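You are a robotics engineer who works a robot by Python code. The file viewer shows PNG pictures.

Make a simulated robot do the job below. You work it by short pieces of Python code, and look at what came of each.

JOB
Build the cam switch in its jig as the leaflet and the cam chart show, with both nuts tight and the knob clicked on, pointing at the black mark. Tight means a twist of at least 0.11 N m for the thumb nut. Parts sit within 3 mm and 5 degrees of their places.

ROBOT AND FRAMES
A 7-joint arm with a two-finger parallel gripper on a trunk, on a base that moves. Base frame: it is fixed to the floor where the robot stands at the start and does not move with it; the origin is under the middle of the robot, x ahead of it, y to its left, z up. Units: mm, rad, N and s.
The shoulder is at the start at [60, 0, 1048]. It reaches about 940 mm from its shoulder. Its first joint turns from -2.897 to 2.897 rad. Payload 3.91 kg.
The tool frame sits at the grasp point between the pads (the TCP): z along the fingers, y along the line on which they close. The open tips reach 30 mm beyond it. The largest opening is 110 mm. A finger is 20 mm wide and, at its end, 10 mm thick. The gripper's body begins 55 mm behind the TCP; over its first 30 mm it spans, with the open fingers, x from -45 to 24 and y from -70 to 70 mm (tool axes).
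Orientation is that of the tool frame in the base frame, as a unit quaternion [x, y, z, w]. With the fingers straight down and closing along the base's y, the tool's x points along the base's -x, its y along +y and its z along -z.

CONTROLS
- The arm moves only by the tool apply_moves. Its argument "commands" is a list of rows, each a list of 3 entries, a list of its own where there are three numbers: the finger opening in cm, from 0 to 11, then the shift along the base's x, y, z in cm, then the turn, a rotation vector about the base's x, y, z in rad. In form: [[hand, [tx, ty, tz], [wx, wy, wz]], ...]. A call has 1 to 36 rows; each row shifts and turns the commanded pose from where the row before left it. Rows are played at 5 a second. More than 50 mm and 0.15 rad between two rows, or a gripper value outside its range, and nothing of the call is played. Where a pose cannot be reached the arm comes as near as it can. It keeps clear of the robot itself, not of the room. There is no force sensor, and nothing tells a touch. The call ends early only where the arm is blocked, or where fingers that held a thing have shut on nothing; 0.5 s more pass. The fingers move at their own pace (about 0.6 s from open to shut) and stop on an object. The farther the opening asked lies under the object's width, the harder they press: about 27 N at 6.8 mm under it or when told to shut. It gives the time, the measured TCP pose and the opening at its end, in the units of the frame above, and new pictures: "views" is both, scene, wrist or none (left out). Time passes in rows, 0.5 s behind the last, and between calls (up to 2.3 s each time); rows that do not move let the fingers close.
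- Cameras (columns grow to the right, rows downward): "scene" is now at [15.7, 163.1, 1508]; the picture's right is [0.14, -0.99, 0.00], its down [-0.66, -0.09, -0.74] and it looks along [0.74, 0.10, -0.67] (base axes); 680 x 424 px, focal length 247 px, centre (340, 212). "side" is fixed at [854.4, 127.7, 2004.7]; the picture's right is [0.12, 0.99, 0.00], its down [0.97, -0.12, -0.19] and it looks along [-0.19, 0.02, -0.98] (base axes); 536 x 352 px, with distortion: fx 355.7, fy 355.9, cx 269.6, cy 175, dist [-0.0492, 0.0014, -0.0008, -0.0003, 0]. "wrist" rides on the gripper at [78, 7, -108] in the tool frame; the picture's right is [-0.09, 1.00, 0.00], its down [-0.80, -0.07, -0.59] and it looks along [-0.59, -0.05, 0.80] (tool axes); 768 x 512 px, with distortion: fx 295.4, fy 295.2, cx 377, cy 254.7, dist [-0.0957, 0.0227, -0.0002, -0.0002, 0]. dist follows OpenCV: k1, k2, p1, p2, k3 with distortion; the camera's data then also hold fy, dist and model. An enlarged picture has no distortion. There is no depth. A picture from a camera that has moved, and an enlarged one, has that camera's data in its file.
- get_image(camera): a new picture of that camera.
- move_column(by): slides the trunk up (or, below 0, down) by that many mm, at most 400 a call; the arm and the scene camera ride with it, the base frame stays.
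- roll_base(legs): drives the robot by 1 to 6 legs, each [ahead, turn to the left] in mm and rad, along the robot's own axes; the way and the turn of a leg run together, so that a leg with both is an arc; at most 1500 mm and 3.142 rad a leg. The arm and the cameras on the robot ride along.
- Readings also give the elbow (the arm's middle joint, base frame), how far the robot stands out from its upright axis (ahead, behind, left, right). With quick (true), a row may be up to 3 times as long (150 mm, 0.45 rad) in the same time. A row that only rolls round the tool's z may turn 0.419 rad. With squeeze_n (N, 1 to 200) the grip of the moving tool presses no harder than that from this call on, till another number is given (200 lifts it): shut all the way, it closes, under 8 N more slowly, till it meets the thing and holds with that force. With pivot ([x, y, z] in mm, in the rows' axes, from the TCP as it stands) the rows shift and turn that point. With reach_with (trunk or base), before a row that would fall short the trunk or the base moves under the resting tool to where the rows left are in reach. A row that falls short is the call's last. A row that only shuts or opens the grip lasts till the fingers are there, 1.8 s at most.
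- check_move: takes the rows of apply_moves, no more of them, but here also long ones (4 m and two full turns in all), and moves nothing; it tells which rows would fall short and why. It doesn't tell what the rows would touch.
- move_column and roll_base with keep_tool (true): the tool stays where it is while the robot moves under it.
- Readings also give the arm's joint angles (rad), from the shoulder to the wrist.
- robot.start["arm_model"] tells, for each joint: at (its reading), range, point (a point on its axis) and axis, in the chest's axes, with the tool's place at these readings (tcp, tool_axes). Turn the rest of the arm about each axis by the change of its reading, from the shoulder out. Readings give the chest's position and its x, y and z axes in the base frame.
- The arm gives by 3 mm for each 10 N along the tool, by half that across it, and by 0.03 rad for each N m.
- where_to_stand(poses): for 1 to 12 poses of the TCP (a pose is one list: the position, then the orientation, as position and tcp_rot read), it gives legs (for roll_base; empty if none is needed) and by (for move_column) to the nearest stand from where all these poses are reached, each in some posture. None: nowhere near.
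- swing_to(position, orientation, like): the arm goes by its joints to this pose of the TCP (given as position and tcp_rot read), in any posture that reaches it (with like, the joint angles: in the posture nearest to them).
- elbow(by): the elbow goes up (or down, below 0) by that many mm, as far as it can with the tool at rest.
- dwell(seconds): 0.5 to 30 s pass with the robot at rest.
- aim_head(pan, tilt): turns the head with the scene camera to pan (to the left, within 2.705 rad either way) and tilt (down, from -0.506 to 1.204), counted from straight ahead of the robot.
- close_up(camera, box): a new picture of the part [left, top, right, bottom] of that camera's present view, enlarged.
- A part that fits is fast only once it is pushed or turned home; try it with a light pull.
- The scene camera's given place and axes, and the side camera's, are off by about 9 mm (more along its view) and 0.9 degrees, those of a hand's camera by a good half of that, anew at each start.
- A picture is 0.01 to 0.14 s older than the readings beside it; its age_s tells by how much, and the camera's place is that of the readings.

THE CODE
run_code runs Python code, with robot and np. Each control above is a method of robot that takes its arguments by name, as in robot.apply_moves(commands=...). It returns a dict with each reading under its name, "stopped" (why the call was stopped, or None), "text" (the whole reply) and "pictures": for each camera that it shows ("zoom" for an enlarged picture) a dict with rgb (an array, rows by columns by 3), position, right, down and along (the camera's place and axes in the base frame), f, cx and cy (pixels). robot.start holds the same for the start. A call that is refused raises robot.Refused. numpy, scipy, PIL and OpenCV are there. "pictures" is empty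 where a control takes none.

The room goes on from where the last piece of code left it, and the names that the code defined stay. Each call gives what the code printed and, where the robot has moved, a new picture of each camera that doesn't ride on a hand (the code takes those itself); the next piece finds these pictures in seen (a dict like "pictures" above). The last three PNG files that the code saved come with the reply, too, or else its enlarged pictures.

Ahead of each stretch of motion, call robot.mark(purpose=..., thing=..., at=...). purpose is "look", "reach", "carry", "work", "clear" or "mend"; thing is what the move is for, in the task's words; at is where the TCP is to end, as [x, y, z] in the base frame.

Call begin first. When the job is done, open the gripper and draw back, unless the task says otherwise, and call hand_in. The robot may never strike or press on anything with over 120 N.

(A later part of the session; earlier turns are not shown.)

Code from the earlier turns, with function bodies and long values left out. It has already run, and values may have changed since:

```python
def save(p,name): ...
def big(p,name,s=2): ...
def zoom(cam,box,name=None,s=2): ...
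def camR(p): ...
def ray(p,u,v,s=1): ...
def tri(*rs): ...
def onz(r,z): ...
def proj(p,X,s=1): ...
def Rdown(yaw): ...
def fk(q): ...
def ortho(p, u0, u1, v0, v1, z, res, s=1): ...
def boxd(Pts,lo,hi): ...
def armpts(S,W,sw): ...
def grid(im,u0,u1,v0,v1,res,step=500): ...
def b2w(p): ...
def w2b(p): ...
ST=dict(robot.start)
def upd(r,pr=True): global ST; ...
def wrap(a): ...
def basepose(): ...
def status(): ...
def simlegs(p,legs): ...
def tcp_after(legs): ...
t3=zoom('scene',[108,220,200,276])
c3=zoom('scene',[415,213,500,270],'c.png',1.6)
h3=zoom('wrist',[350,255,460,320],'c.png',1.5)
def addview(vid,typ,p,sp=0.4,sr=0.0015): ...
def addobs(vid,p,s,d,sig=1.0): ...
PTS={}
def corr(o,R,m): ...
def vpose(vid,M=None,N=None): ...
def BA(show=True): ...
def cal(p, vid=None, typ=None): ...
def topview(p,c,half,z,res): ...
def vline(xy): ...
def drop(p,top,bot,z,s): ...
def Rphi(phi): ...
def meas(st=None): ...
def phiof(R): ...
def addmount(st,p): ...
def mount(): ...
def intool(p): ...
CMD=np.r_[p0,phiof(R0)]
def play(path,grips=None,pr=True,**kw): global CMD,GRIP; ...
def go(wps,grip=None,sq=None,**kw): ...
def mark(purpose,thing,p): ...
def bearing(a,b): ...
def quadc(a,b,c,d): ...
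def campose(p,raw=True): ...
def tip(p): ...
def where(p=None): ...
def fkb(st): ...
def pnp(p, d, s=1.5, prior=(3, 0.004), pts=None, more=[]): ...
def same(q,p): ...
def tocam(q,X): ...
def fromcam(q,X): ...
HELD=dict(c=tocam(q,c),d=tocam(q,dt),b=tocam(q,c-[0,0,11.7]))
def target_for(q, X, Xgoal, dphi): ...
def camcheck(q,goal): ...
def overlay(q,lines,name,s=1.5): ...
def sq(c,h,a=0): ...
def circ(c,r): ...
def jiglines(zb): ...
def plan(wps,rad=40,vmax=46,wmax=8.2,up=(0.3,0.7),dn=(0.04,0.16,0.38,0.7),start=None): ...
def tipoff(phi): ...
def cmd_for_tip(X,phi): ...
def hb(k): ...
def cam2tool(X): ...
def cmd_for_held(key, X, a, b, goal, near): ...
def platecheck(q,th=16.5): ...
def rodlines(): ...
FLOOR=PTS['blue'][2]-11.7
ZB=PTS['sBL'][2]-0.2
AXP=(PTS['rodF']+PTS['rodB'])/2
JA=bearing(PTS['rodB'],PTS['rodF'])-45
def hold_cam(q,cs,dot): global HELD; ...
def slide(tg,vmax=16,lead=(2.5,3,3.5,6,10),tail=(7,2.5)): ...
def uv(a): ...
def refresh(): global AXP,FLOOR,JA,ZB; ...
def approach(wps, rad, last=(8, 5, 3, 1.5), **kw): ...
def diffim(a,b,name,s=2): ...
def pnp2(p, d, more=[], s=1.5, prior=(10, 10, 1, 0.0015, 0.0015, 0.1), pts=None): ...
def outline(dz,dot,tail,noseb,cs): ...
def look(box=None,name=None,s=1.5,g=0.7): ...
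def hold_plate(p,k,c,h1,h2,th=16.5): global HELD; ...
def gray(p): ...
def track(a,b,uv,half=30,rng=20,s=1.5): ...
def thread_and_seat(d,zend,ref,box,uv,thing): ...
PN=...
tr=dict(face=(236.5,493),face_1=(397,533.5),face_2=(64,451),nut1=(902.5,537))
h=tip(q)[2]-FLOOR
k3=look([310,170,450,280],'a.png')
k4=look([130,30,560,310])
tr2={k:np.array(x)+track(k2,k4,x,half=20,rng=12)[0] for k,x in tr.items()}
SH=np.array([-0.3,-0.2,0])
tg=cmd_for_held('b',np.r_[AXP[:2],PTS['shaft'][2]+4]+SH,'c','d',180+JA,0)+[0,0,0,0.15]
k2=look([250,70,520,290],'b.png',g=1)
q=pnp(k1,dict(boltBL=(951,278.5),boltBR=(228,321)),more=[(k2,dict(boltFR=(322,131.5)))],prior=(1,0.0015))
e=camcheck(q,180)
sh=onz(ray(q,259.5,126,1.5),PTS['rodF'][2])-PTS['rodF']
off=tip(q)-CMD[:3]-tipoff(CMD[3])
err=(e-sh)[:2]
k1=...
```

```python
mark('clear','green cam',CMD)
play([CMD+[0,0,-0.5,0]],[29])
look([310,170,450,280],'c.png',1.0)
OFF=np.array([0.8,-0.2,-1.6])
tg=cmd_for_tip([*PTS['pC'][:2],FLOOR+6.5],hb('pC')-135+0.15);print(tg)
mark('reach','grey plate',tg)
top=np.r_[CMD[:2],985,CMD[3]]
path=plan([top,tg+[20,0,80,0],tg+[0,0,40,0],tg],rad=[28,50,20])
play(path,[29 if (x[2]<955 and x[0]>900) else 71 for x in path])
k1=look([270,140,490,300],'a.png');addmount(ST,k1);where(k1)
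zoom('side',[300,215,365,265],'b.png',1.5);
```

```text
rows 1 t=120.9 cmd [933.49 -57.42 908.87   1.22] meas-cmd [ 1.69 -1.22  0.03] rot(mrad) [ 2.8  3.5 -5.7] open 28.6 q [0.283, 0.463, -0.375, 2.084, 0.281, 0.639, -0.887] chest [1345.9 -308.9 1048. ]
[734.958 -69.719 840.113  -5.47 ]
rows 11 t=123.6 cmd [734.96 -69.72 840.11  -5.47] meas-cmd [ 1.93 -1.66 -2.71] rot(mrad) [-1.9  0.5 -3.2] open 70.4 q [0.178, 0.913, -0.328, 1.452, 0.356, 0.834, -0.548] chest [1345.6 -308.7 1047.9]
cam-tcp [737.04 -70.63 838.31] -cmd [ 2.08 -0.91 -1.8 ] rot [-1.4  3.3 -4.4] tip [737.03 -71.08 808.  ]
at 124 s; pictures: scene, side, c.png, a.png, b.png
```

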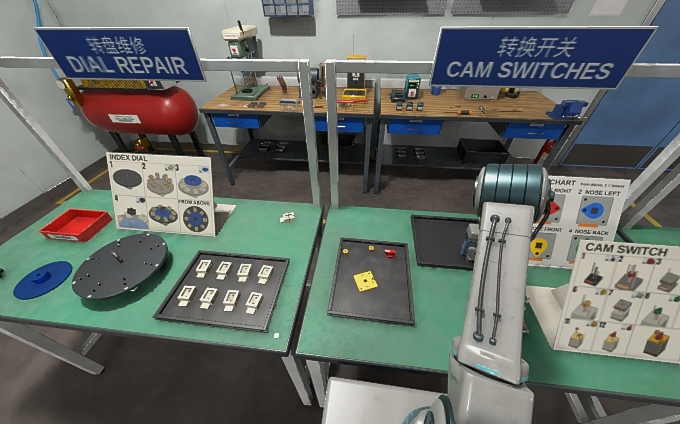

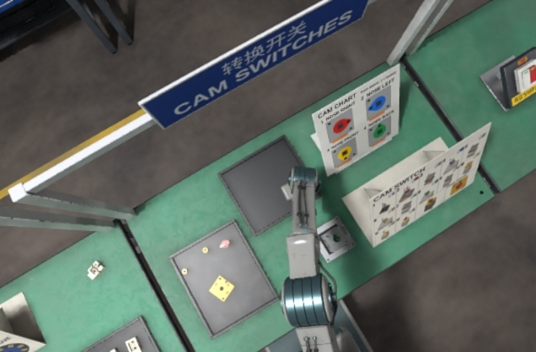

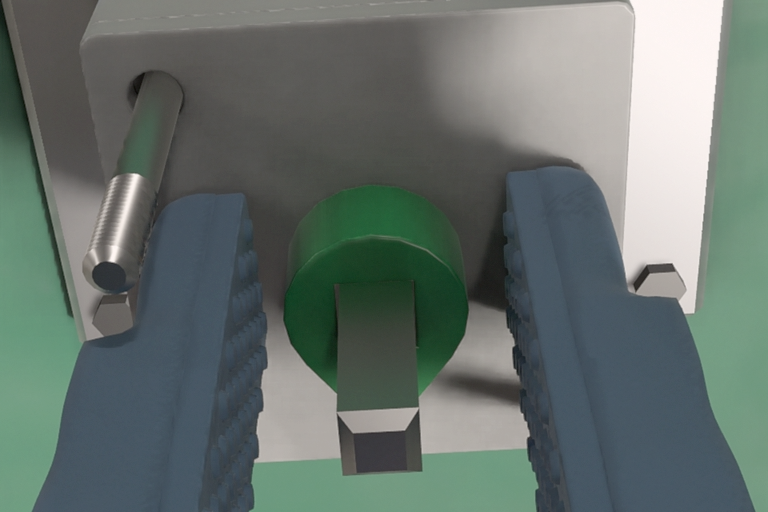

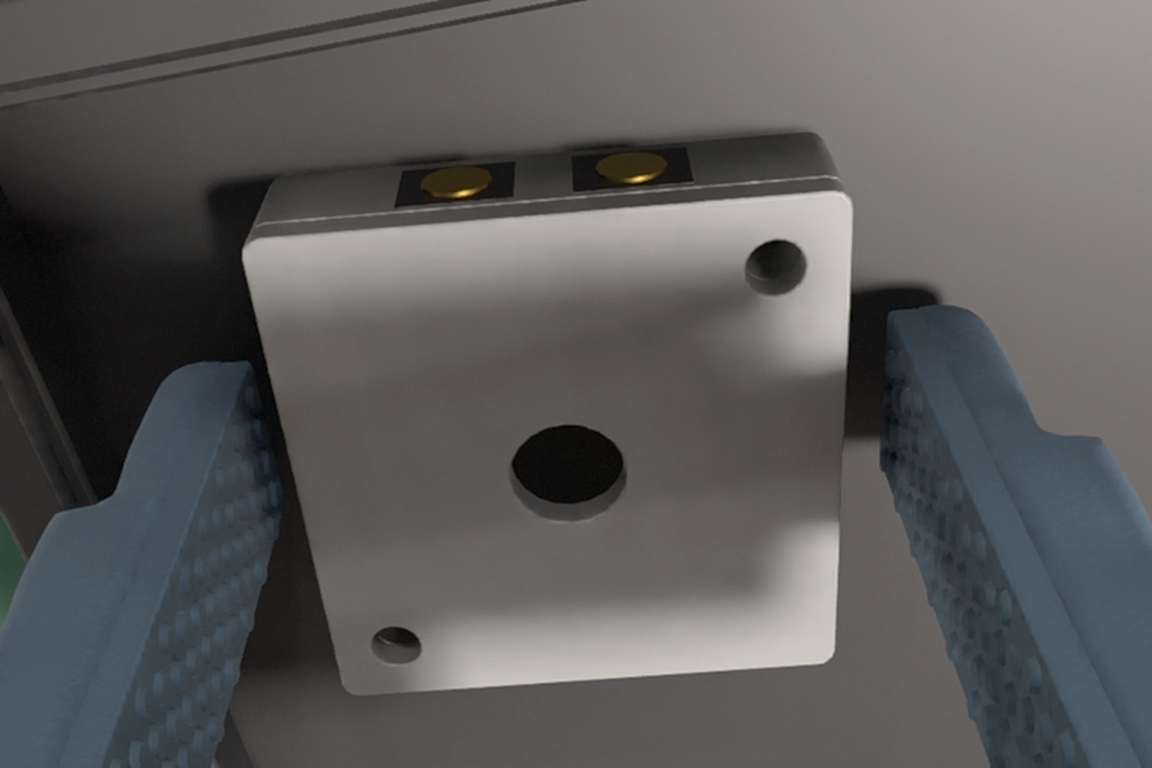

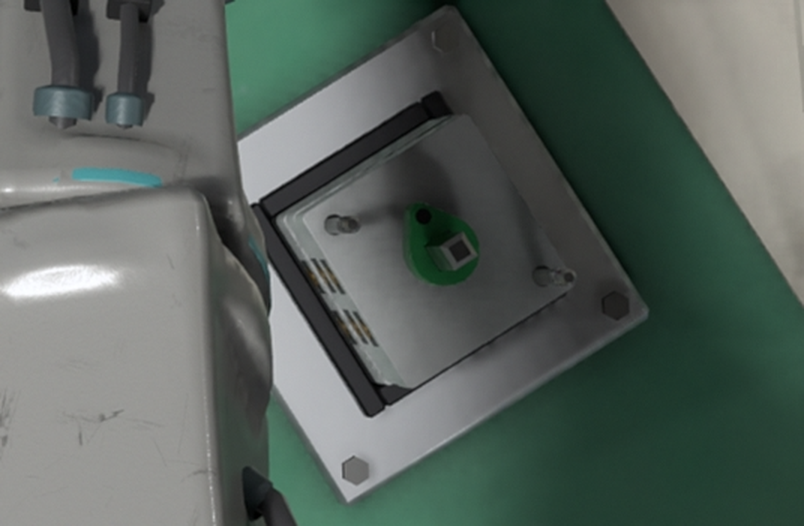

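```python
f0=dict(pC=(568.5,472.7),pC_1=(775.3,267.5),pC_2=(396.5,645))
mark('reach','grey plate',CMD)
play([CMD],[0])
k3=look([270,140,490,300]);addmount(ST,k3)
f1_={k:track(k1,k3,x,half=(45 if k=='pC' else 28),rng=14) for k,x in f0.items()};print(f1_)
q=hold_plate(k3,'pC',*[np.array(f0[k])+f1_[k][0] for k in f0])
assert 58<ST['opening']<61.5 and min(v[1] for v in f1_.values())>0.85
OFF=np.array([0.3,-0.1,-2.0]);SH=np.array([-0.3,-0.4,0])
tg=cmd_for_held('b',AXP+SH+[0,0,3.5],'h1','h2',45+JA,-90)+[0,0,0,0.1];print(tg)
mark('carry','grey plate',tg)
play(approach([CMD+[0,0,75,0],tg+[-80,-6,34,10],tg+[0,0,36,0],tg],rad=[45,30,22],last=(7,5,3,1.5)))
k1=look([270,140,490,300],'a.png');addmount(ST,k1);where(k1);print({k:np.array(f0[k])+f1_[k][0] for k in f0})
k2=look([280,75,490,215],'b.png')
```

```text
rows 1 t=124.8 cmd [734.96 -69.72 840.11  -5.47] meas-cmd [ 1.78 -1.49 -2.91] rot(mrad) [-1.9  0.5 -3.2] open 59.9 q [0.178, 0.915, -0.328, 1.452, 0.356, 0.834, -0.548] chest [1345.6 -308.7 1047.9]
{'pC': (array([ 7.02 , -1.746]), 0.9953564405441284), 'pC_1': (array([ 8.384, -2.563]), 0.9947658181190491), 'pC_2': (array([ 6.166, -1.389]), 0.9925411939620972)}
 pnp2 corr [ 0.24  0.51 -0.21 -0.06 -0.09  0.17] res 0.5
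tip-part [  1.29  -0.09 -10.72] in tool [-1.142  0.419 36.07 ]
[933.248 -57.953 955.854 -90.073]
rows 19 t=129.0 cmd [933.25 -57.95 955.85 -90.07] meas-cmd [ 0.48 -1.23 -2.95] rot(mrad) [ 2.2 -3.4 -5.2] open 59.9 q [-0.086, 0.48, -0.831, 2.047, 0.48, 0.82, 0.527] chest [1345.6 -308.7 1048.1]
cam-tcp [933.76 -57.82 953.59] -cmd [ 0.51  0.14 -2.27] rot [ 1.4 -4.5 -2.9] tip [933.52 -57.87 923.32]
{'pC': array([575.52 , 470.954]), 'pC_1': array([783.684, 264.937]), 'pC_2': array([402.666, 643.611])}
at 129 s; pictures: scene, side, a.png, b.png
```

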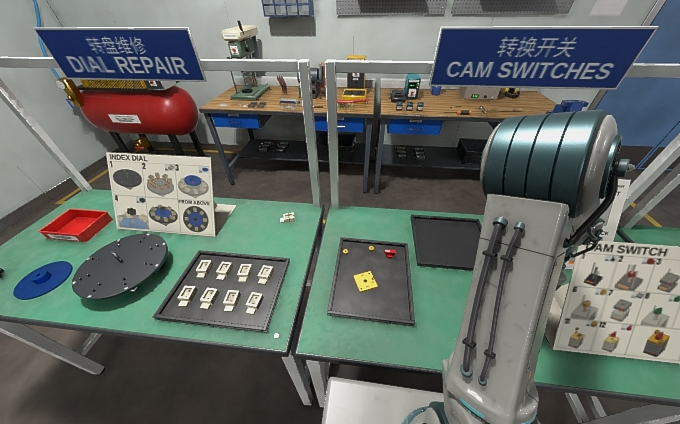

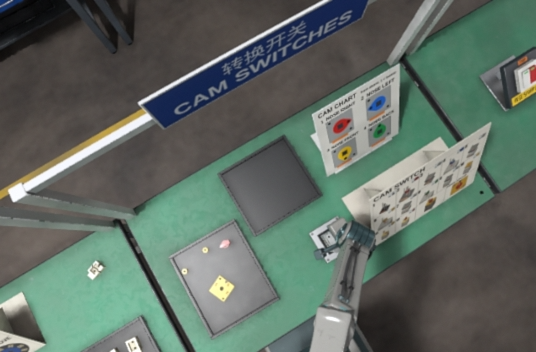

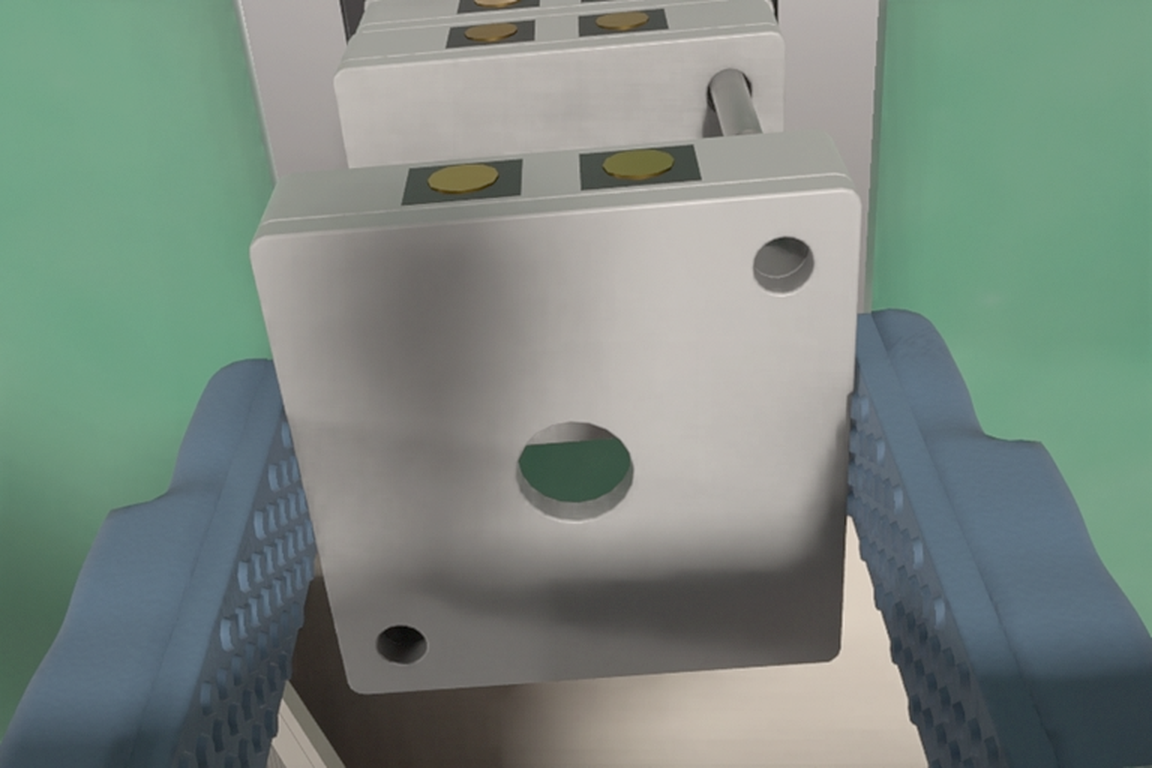

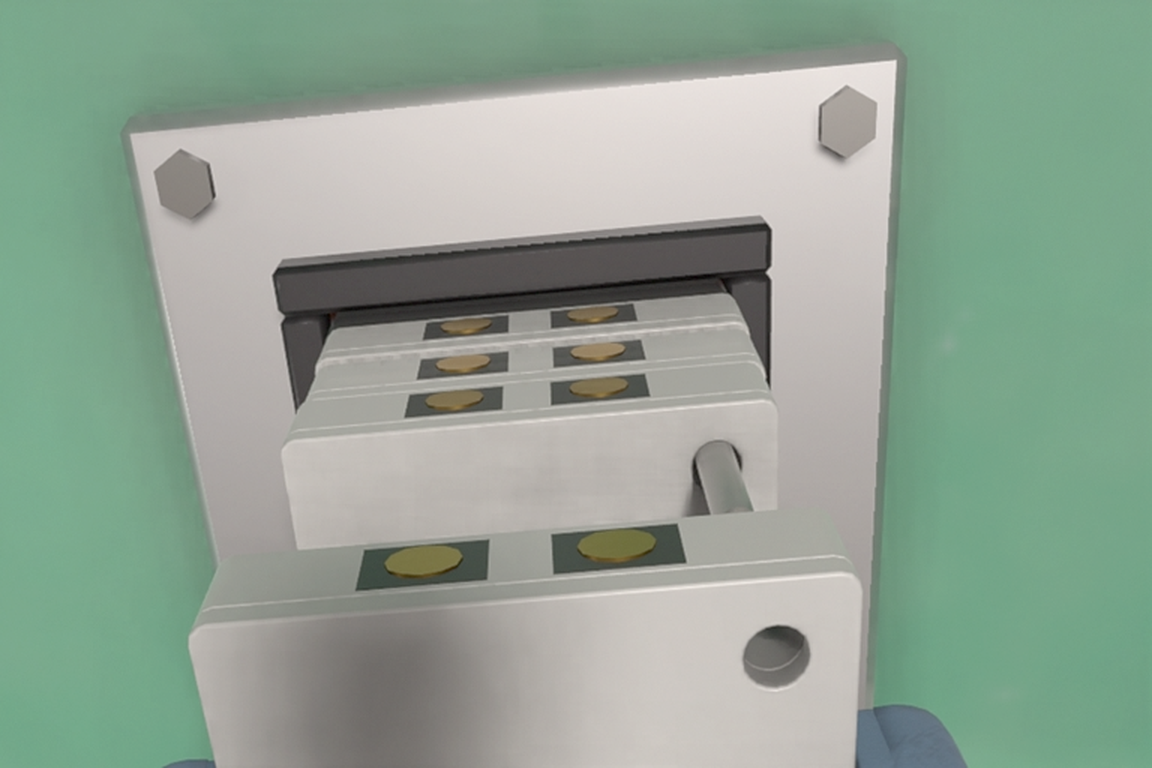

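```python
q=pnp(k2,dict(boltFL=(182.5,185.5),boltBL=(848.5,121.5)),prior=(1,0.0015));e,ea=platecheck(q)
sh=onz(ray(q,737,530,1.5),PTS['thrB'][2])-PTS['thrB'];sh2=onz(ray(q,717,461.5,1.5),ZB+49.5)-np.r_[PTS['rodB'][:2],ZB+49.5]
print('off',tip(q)-CMD[:3]-tipoff(CMD[3]),'shift',sh,sh2)
err=(e-(sh+sh2)/2)[:2];print(err)
if np.linalg.norm(err)<1.3:
    OFF=np.array([0,0,-0.8])
    zend=cmd_for_held('b',np.r_[AXP[:2],ZB+49.5+0.2],'h1','h2',45+JA,-90)[2]
    thread_and_seat(-0.7*err,zend,k1,[270,140,490,300],(640,170),'grey plate')
    k1=look([270,140,490,300],'a.png');addmount(ST,k1);where(k1)
```

```text
pnp corr [ 0.08 -1.05 -0.1   0.56 -0.19  0.46] res 0.4
holeB-rod [-0.09 -0.99  2.58] holeF-rod [-0.04 -1.09  2.75] angle err -0.09 tilt [ 5.7 -1.9] tip-cmd [  0.13  -0.89 -33.12]
off [ 0.511 -0.801 -2.848] shift [-0.418 -0.05   0.   ] [-0.619  0.03   0.   ]
[ 0.459 -1.051]
rows 5 t=130.4 cmd [932.93 -57.22 943.85 -90.07] meas-cmd [ 0.93 -0.71 -2.65] rot(mrad) [ 2.2 -3.4 -5.2] open 59.9 q [-0.065, 0.499, -0.81, 2.054, 0.503, 0.798, 0.504] chest [1345.5 -308.7 1048.1]
slip [ 0.007 -0.02 ] 0.9891358017921448 dz -1.9276093911435055
rows 6 t=131.9 cmd [932.93 -57.22 911.62 -90.07] meas-cmd [ 0.43 -0.37 -0.32] rot(mrad) [-1.1  1.7 -2.4] open 59.9 q [-0.014, 0.553, -0.75, 2.072, 0.569, 0.728, 0.454] chest [1346.2 -308.5 1048.5]
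cam-tcp [933.41 -58.14 913.49] -cmd [ 0.48 -0.92  1.87] rot [-1.1  1.2 -1.1] tip [932.99 -58.28 883.28]
at 132 s; pictures: scene, side, a.png
```

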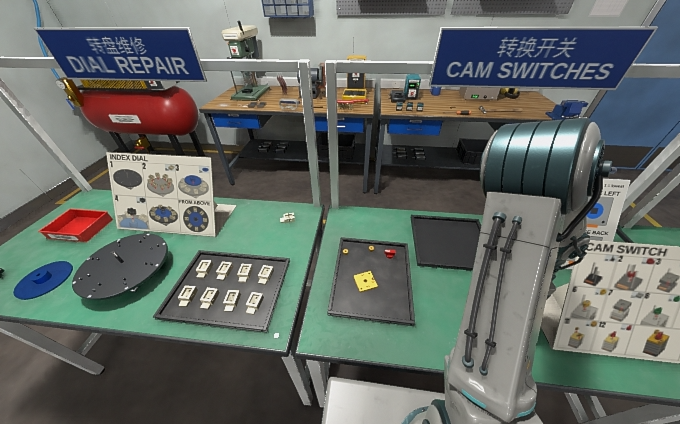

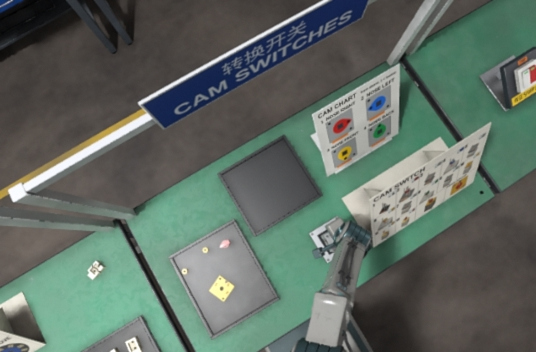

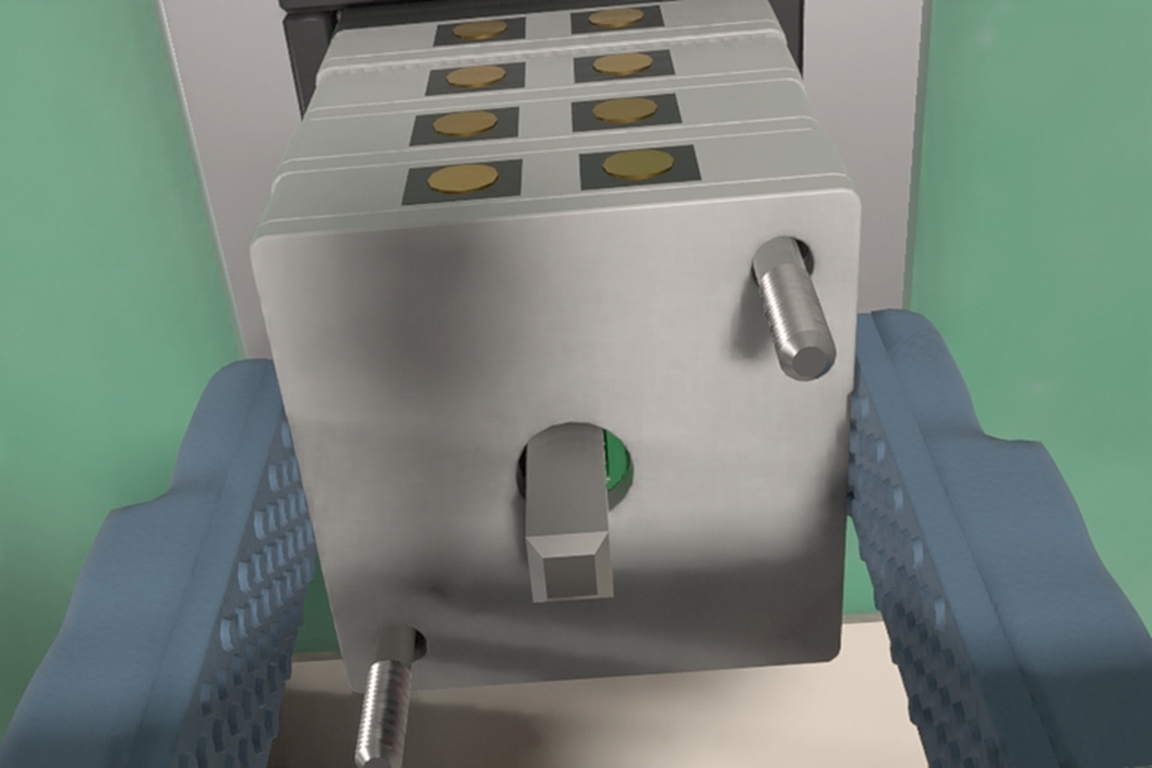

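```python
mark('clear','grey plate',CMD)
play([CMD+[0,0,-0.3,0]],[70])
kk=look([270,140,490,300],'c.png',1.0)
OFF=np.array([0.6,-0.2,-2.5])
tg=cmd_for_tip([*PN['face'][:2],FLOOR+3.0],bearing(PN['face_1'],PN['face_2'])-45+0.2);print(tg)
mark('reach','yellow face plate',tg)
top=np.r_[CMD[:2],985,CMD[3]]
path=approach([top,tg+[3,20,85,0],tg+[0,0,45,0],tg],rad=[28,50,20],last=(7,3,1))
play(path,[70 if (x[2]<965 and x[1]>-90) else 74 for x in path])
k1=look([270,140,490,300],'a.png',g=1);addmount(ST,k1);where(k1)
sj=zoom('scene',[465,276,545,336],'b.png',1.6)
```

```text
rows 1 t=132.5 cmd [932.93 -57.22 911.32 -90.07] meas-cmd [-0.31 -1.03 -3.42] rot(mrad) [ 0.6  2.8 -4.1] open 69.8 q [-0.01, 0.557, -0.745, 2.075, 0.574, 0.721, 0.449] chest [1345.8 -308.5 1048.5]
[ 877.848 -449.66   837.39   -65.892]
rows 17 t=136.2 cmd [ 877.85 -449.66  837.39  -65.89] meas-cmd [ 0.26 -1.34 -2.29] rot(mrad) [-1.4 -1.4 -2.3] open 73.7 q [-0.75, 0.66, -0.475, 2.091, 0.597, 0.527, 0.965] chest [1345.6 -308.6 1048.9]
cam-tcp [ 877.97 -450.19  835.61] -cmd [ 0.13 -0.53 -1.78] rot [-1.6 -1.9 -3.9] tip [ 877.72 -450.47  805.41]
at 136 s; pictures: scene, side, c.png, a.png, b.png
```

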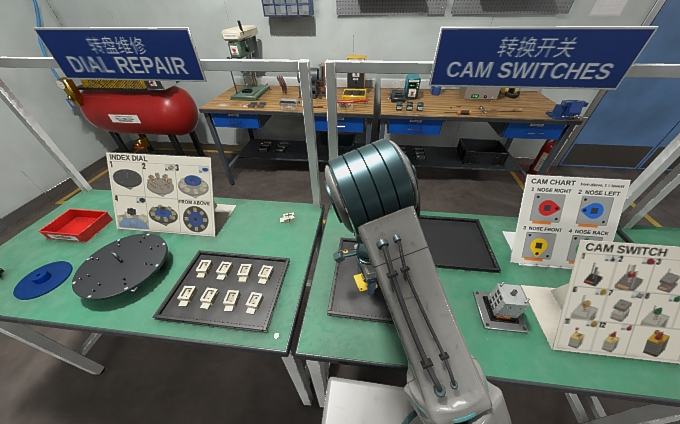

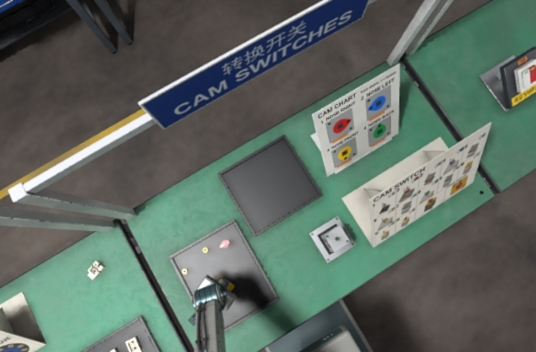

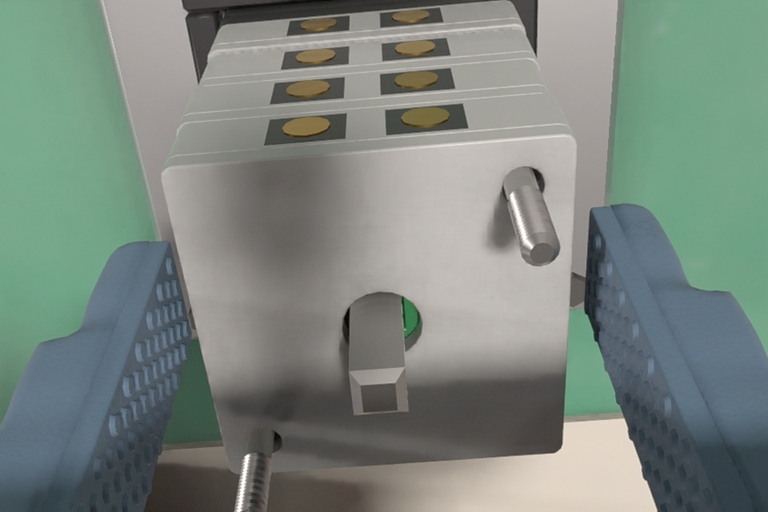

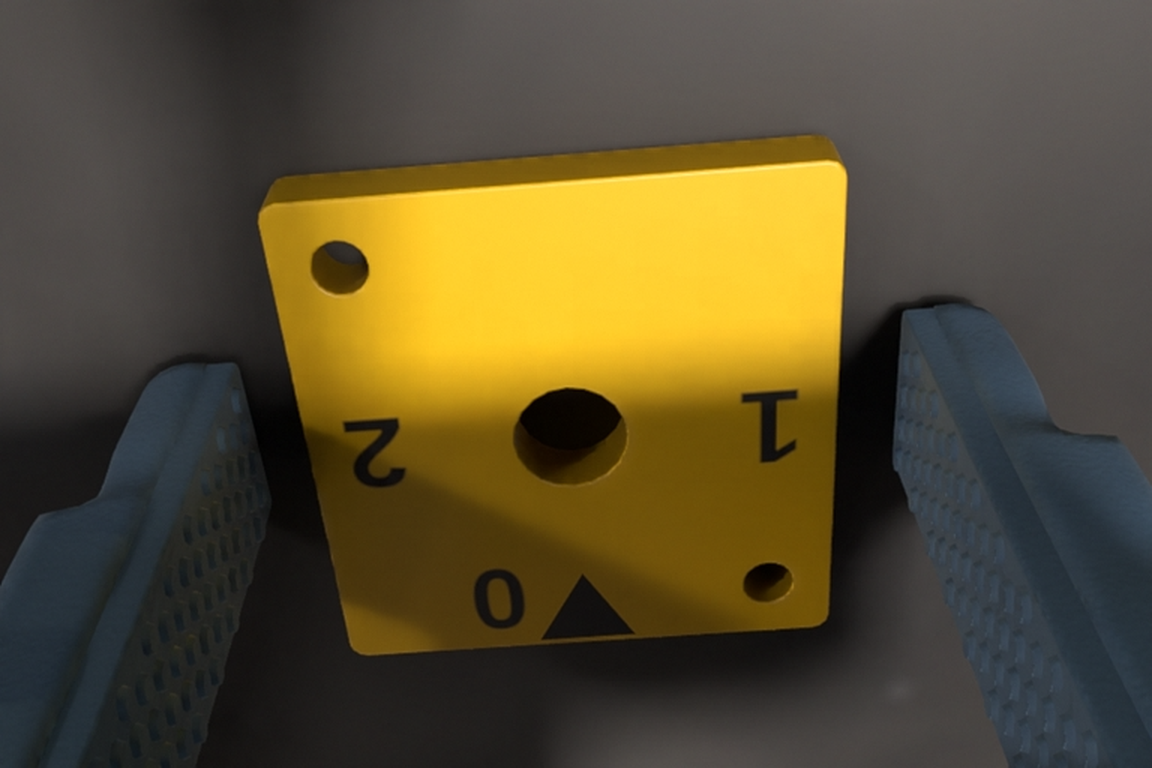

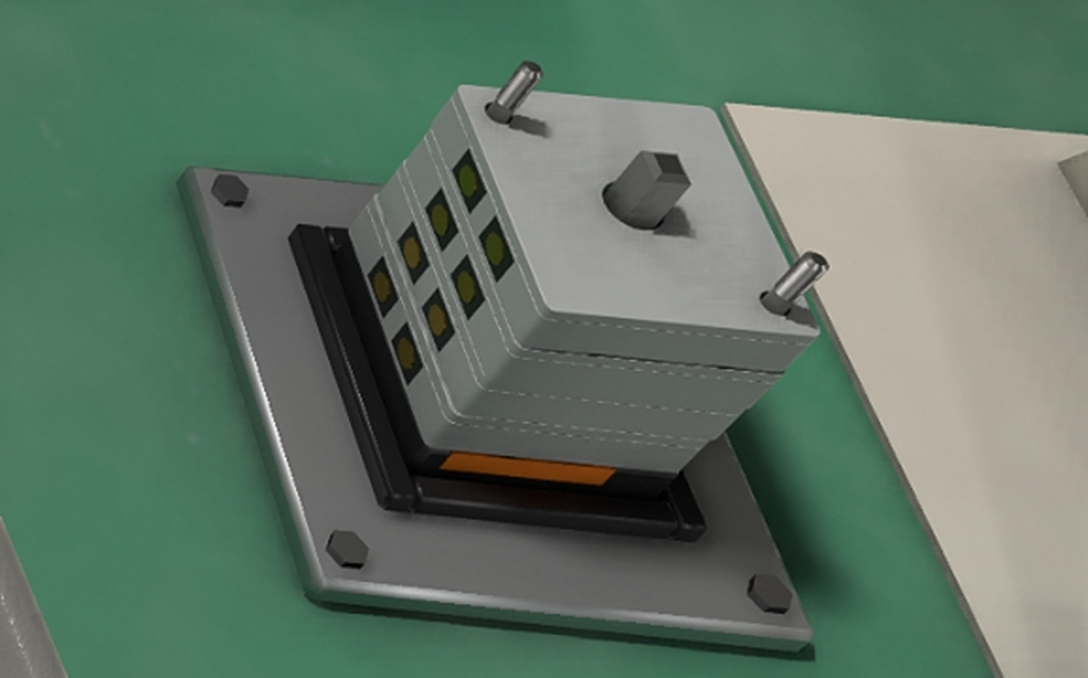

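```python
SJ=cal(sj,'C')
print('stack top',tri(vline(PTS['rodF']),ray(SJ,778,302,1.6)),tri(vline(PTS['rodB']),ray(SJ,500,112,1.6)),'expected',ZB+66)
PO=dict(PTS);PTS.update(PN)
f0=dict(face=(570.5,436.5),face_1=(768,582),face_2=(339.5,267.5))
q=pnp2(k1,f0);h=tip(q)[2]-FLOOR;print(h,tip(q)-PN['face'],'thick',PN['face'][2]-FLOOR)
mark('reach','yellow face plate',CMD)
assert 1.9<h<3.8
play([CMD],[0])
k3=look([270,140,490,300],'a.png',g=1);addmount(ST,k3)
f1_={k:track(k1,k3,x,half=(45 if k=='face' else 28),rng=14) for k,x in f0.items()};print(f1_)
TF=PN['face'][2]-FLOOR
q=hold_plate(k3,'face',*[np.array(f0[k])+f1_[k][0] for k in f0],th=TF)
```

```text
stack top (array([956.038, -33.965, 895.263]), [0.0, 0.0]) (array([910.881, -78.999, 894.967]), [0.1, 0.1]) expected 891.0689394848611
 pnp2 corr [ 0.65 -0.42 -0.32 -0.07 -0.07  2.81] res 0.2
3.4002776660461222 [ 0.029 -0.864 -4.061] thick 7.461228820091264
rows 1 t=137.4 cmd [ 877.85 -449.66  837.39  -65.89] meas-cmd [ 0.29 -0.8  -1.99] rot(mrad) [-1.4 -1.4 -2.3] open 58.9 q [-0.75, 0.66, -0.476, 2.091, 0.595, 0.527, 0.965] chest [1345.7 -308.6 1048.9]
{'face': (array([3.055, 1.373]), 0.9960591197013855), 'face_1': (array([3.022, 1.52 ]), 0.9438531994819641), 'face_2': (array([3.329, 1.381]), 0.9976028800010681)}
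 pnp2 corr [ 0.95 -0.86 -0.67 -0.15 -0.14  2.54] res 0.3
tip-part [ 0.4  -0.85 -4.18] in tool [-0.879  0.394 33.468]
at 137 s; pictures: scene, side, a.png
```

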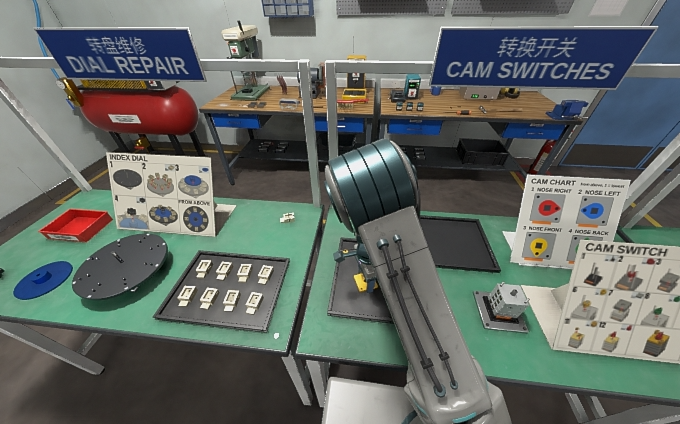

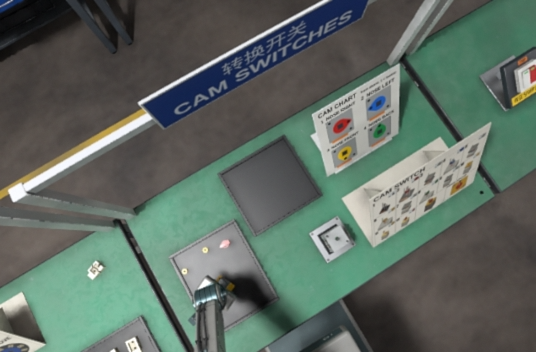

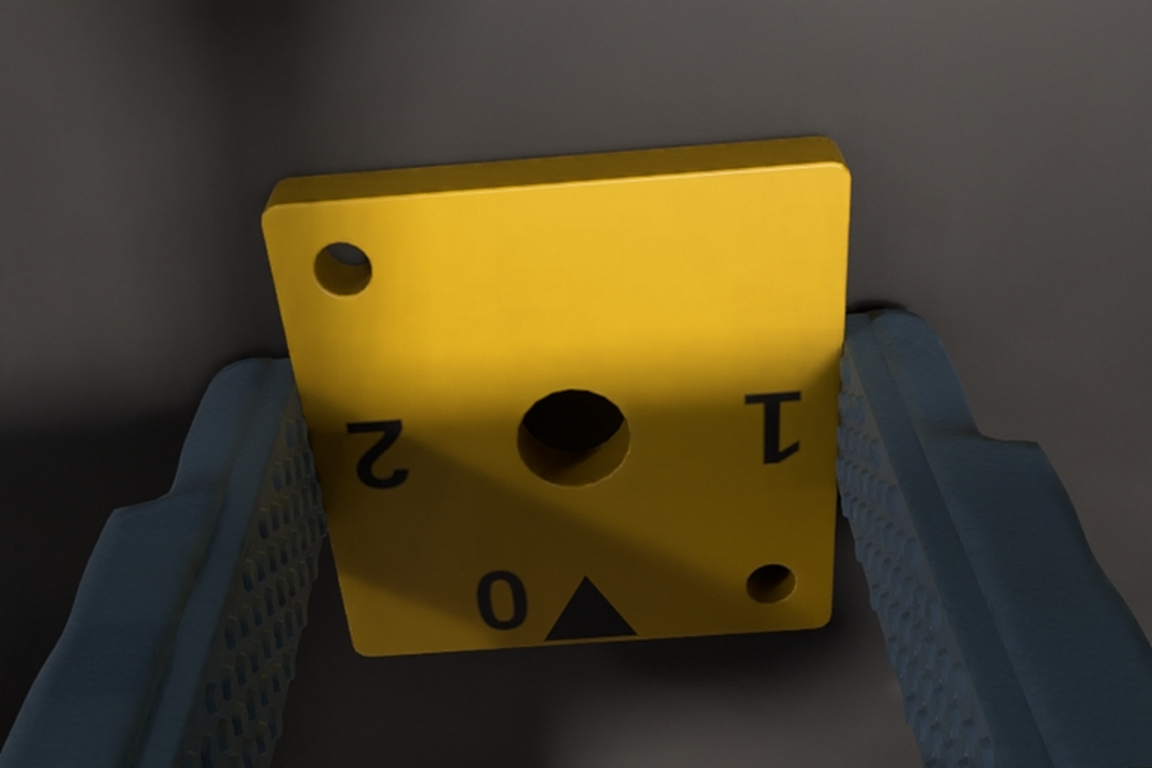

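```python
sk=zoom('scene',[484,278,534,322],'a.png',1.8);SK=cal(sk,'C')
for x in [(549,311),(516,349),(484,387),(456,417),(434,451)]: print(tri(vline(AXP+[29.2,-29.6,0]),ray(SJ,*x,1.6)))
for x in [(494,249),(467,288),(438,319),(406,352)]: print('screw',tri(vline(AXP+[9.5,-30.8,0]),ray(SJ,*x,1.6)))
q=pnp(kk,dict(rodB=(541.5,253),shaft=(380,398)),s=1,prior=(1.5,0.0015))
def onplane(r,ax,val): o,d=r;return o+d*(val-o[ax])/d[ax]
for x in [(306,126),(308,88.5),(315,55.5),(319,25)]: print('screw w',onplane(ray(q,*x,1),1,AXP[1]-30.8))
print('hole',tri(vline(AXP),ray(q,382.5,324,1)))
C3=cal(c3,'C');T3=cal(t3,'Bv');H3=cal(h3,'W0')
print('tray plate screw z',tri(ray(C3,739,584,1.6),ray(T3,944,301,1.6),ray(H3,363,238,1.5)),PTS['pC'][2])
L=[(sq(np.r_[AXP[:2],ZB+17.5*i],30),(255,0,0)) for i in range(5)]
overlay(SK,L,'b.png',1.8)
```

```text
(array([962.76 , -85.988, 893.51 ]), [0.2, 0.2])
(array([962.752, -85.996, 875.592]), [0.2, 0.2])
(array([962.796, -85.953, 857.23 ]), [0.2, 0.2])
(array([962.686, -86.059, 841.597]), [0.1, 0.1])
(array([963.086, -85.678, 825.697]), [0.6, 0.6])
screw (array([942.828, -87.416, 885.054]), [0.1, 0.1])
screw (array([943.083, -87.158, 867.692]), [0.2, 0.2])
screw (array([942.882, -87.361, 851.767]), [0.1, 0.1])
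screw (array([942.599, -87.649, 833.975]), [0.5, 0.5])
 pnp corr [ 0.47  0.9  -0.49 -0.08  0.    0.13] res 0.3
screw w [941.589 -87.31  885.104]
screw w [942.125 -87.31  868.55 ]
screw w [941.733 -87.31  851.335]
screw w [941.793 -87.31  832.186]
hole (array([933.081, -56.49 , 893.372]), [0.4, 0.4])
tray plate screw z (array([765.834, -82.472, 809.565]), [0.2, 0.2, 0.3]) 818.2939612304718
at 137 s; pictures: a.png, b.png
```

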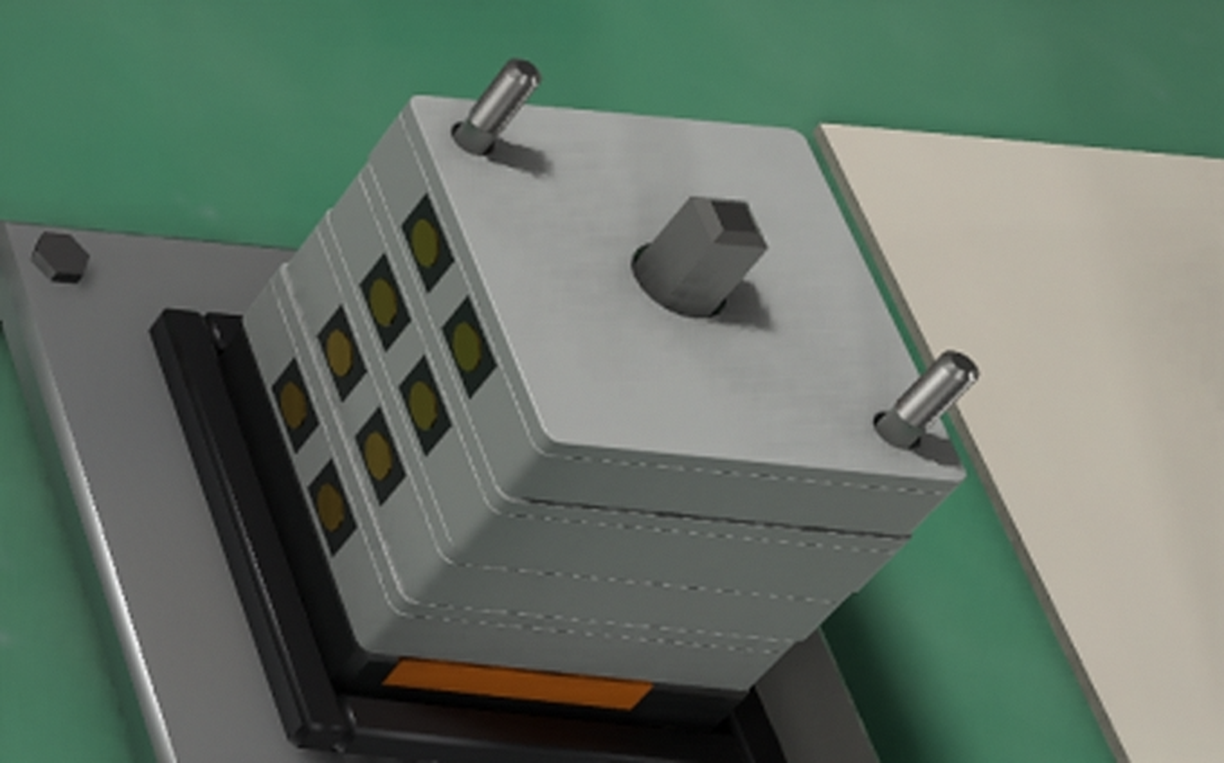

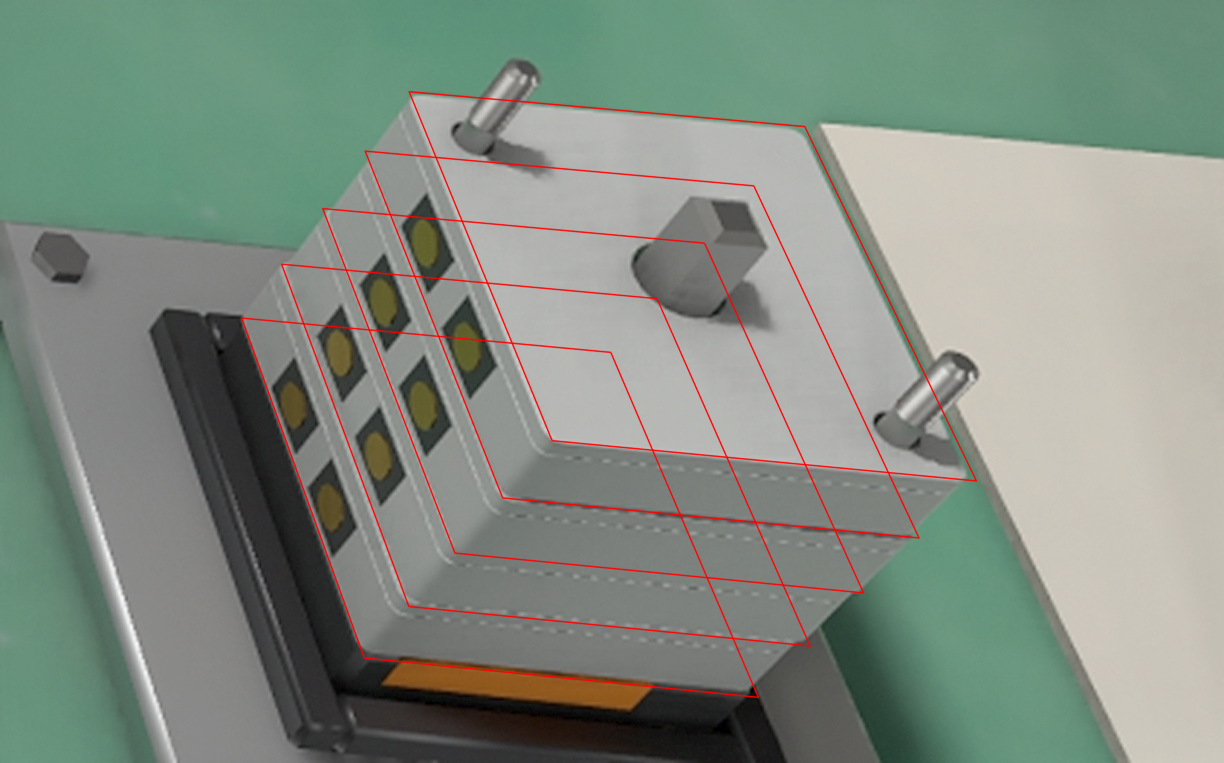

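```python
ZS=893.5;TF=8.0;FLOOR=PN['face'][2]-TF
q=hold_plate(k3,'face',*[np.array(f0[k])+f1_[k][0] for k in f0],th=TF)
OFF=np.array([0.,0.6,-2.5]);SH=np.array([-0.4,-0.3,0])
tg=cmd_for_held('b',AXP+SH+[0,0,3.5],'h1','h2',45+JA,0)+[0,0,0,0.25];print(tg)
mark('carry','yellow face plate',tg)
play(approach([CMD+[0,0,70,0],tg+[-10,-80,42,-6],tg+[0,0,42,0],tg],rad=[35,30,25],up=(0.15,0.4,0.7)))
k1=look([270,140,490,300],'a.png',g=1);addmount(ST,k1);where(k1);print({k:np.array(f0[k])+f1_[k][0] for k in f0})
k2=look([280,75,490,215],'b.png',g=1)
```

```text
pnp2 corr [ 0.95 -0.86 -0.67 -0.15 -0.14  2.54] res 0.3
tip-part [ 0.4  -0.85 -4.18] in tool [-0.88   0.395 34.006]
[933.911 -57.014 954.29    0.328]
rows 18 t=141.4 cmd [933.91 -57.01 954.29   0.33] meas-cmd [ 1.71 -1.38 -2.99] rot(mrad) [ 0.   0.  -6.7] open 58.9 q [0.133, 0.407, -0.555, 2.051, 0.305, 0.766, -0.892] chest [1345.8 -308.5 1048.4]
cam-tcp [936.41 -57.92 951.16] -cmd [ 2.49 -0.9  -3.13] rot [ 0.7 -1.3 -5.3] tip [936.54 -58.26 920.97]
{'face': array([573.555, 437.873]), 'face_1': array([771.022, 583.52 ]), 'face_2': array([342.829, 268.881])}
at 141 s; pictures: scene, side, a.png, b.png
```

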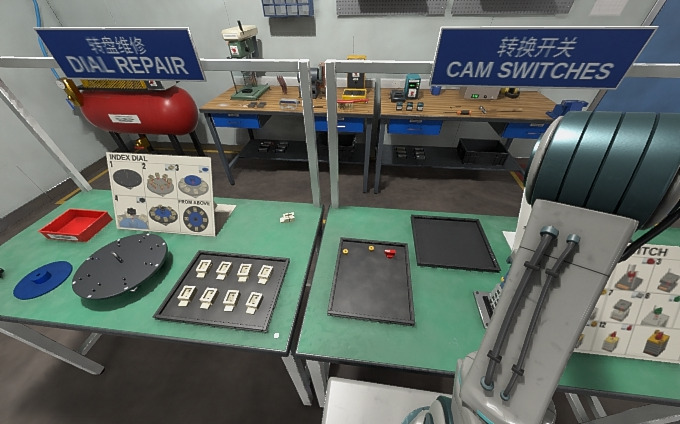

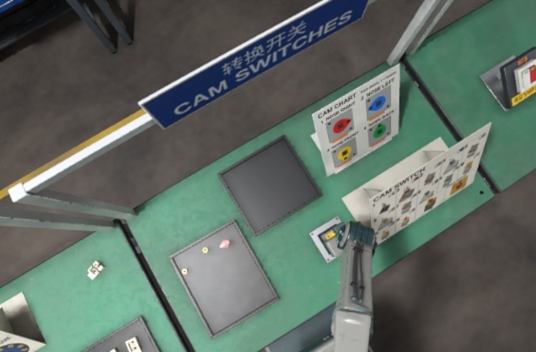

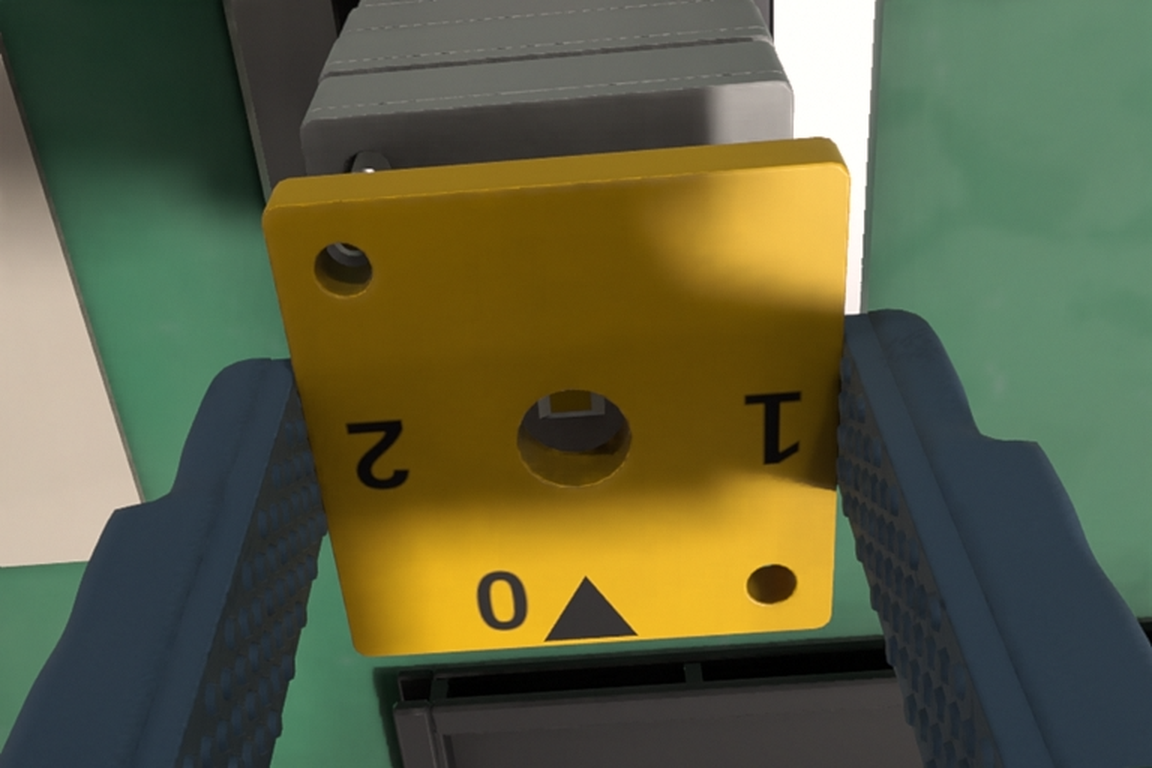

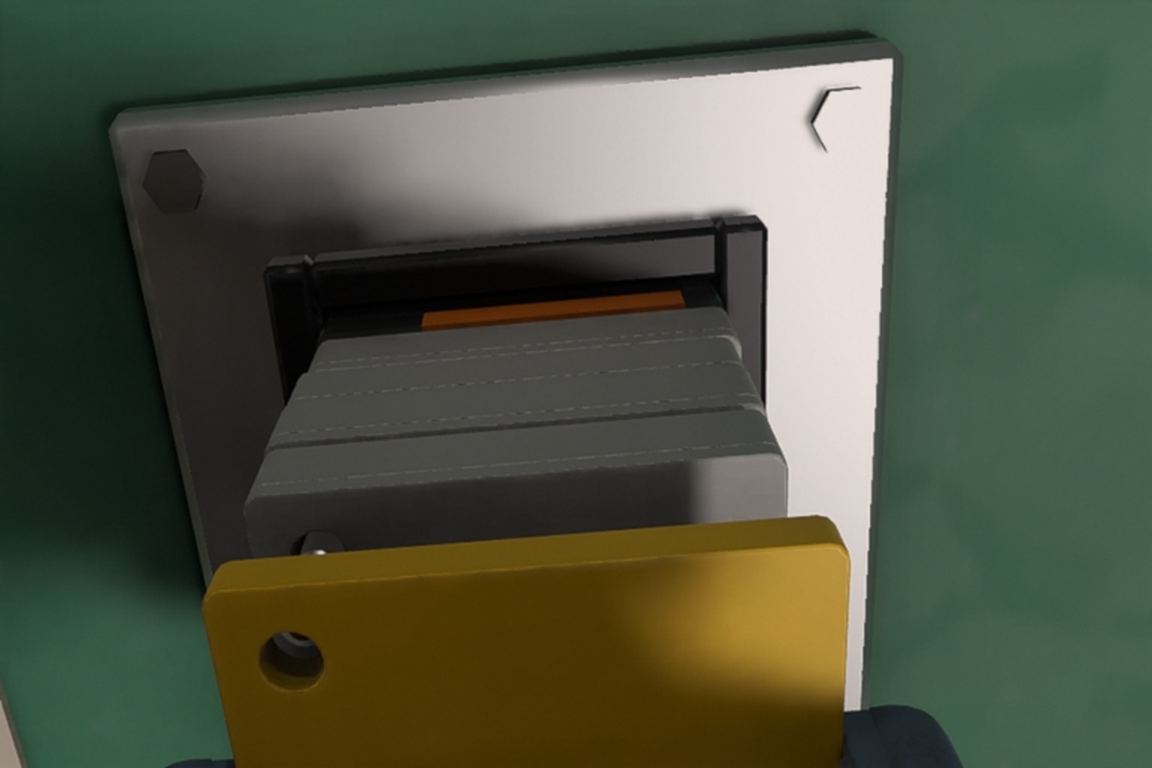

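```python
q=pnp(k2,dict(boltFR=(173,182),boltFL=(844.5,120.5)),prior=(1,0.0015));e,ea=platecheck(q)
print('off',tip(q)-CMD[:3]-tipoff(CMD[3]))
sh=onz(ray(same(q,k1),571.5,411,1.5),PTS['shaft'][2])-(PTS['shaft']-[2.6,0,0]);print('shift',sh)
kz=look([310,165,420,245])
overlay(same(q,kz),jiglines(ZS)+[(circ(fromcam(q,HELD['h2']),3),(255,0,255)),(circ(fromcam(q,HELD['h2'])-[0,0,8],3),(255,0,255))],'a.png')
```

```text
pnp corr [-0.49  1.36  0.88 -0.92 -0.31 -0.04] res 0.2
holeB-rod [ 0.4  -0.96  3.12] holeF-rod [ 0.39 -1.07  3.  ] angle err -0.06 tilt [-0.8 -0.2] tip-cmd [  0.93  -0.56 -33.17]
off [ 0.839 -0.205 -2.973]
shift [-0.587 -0.582  0.   ]
at 141 s; pictures: a.png
```

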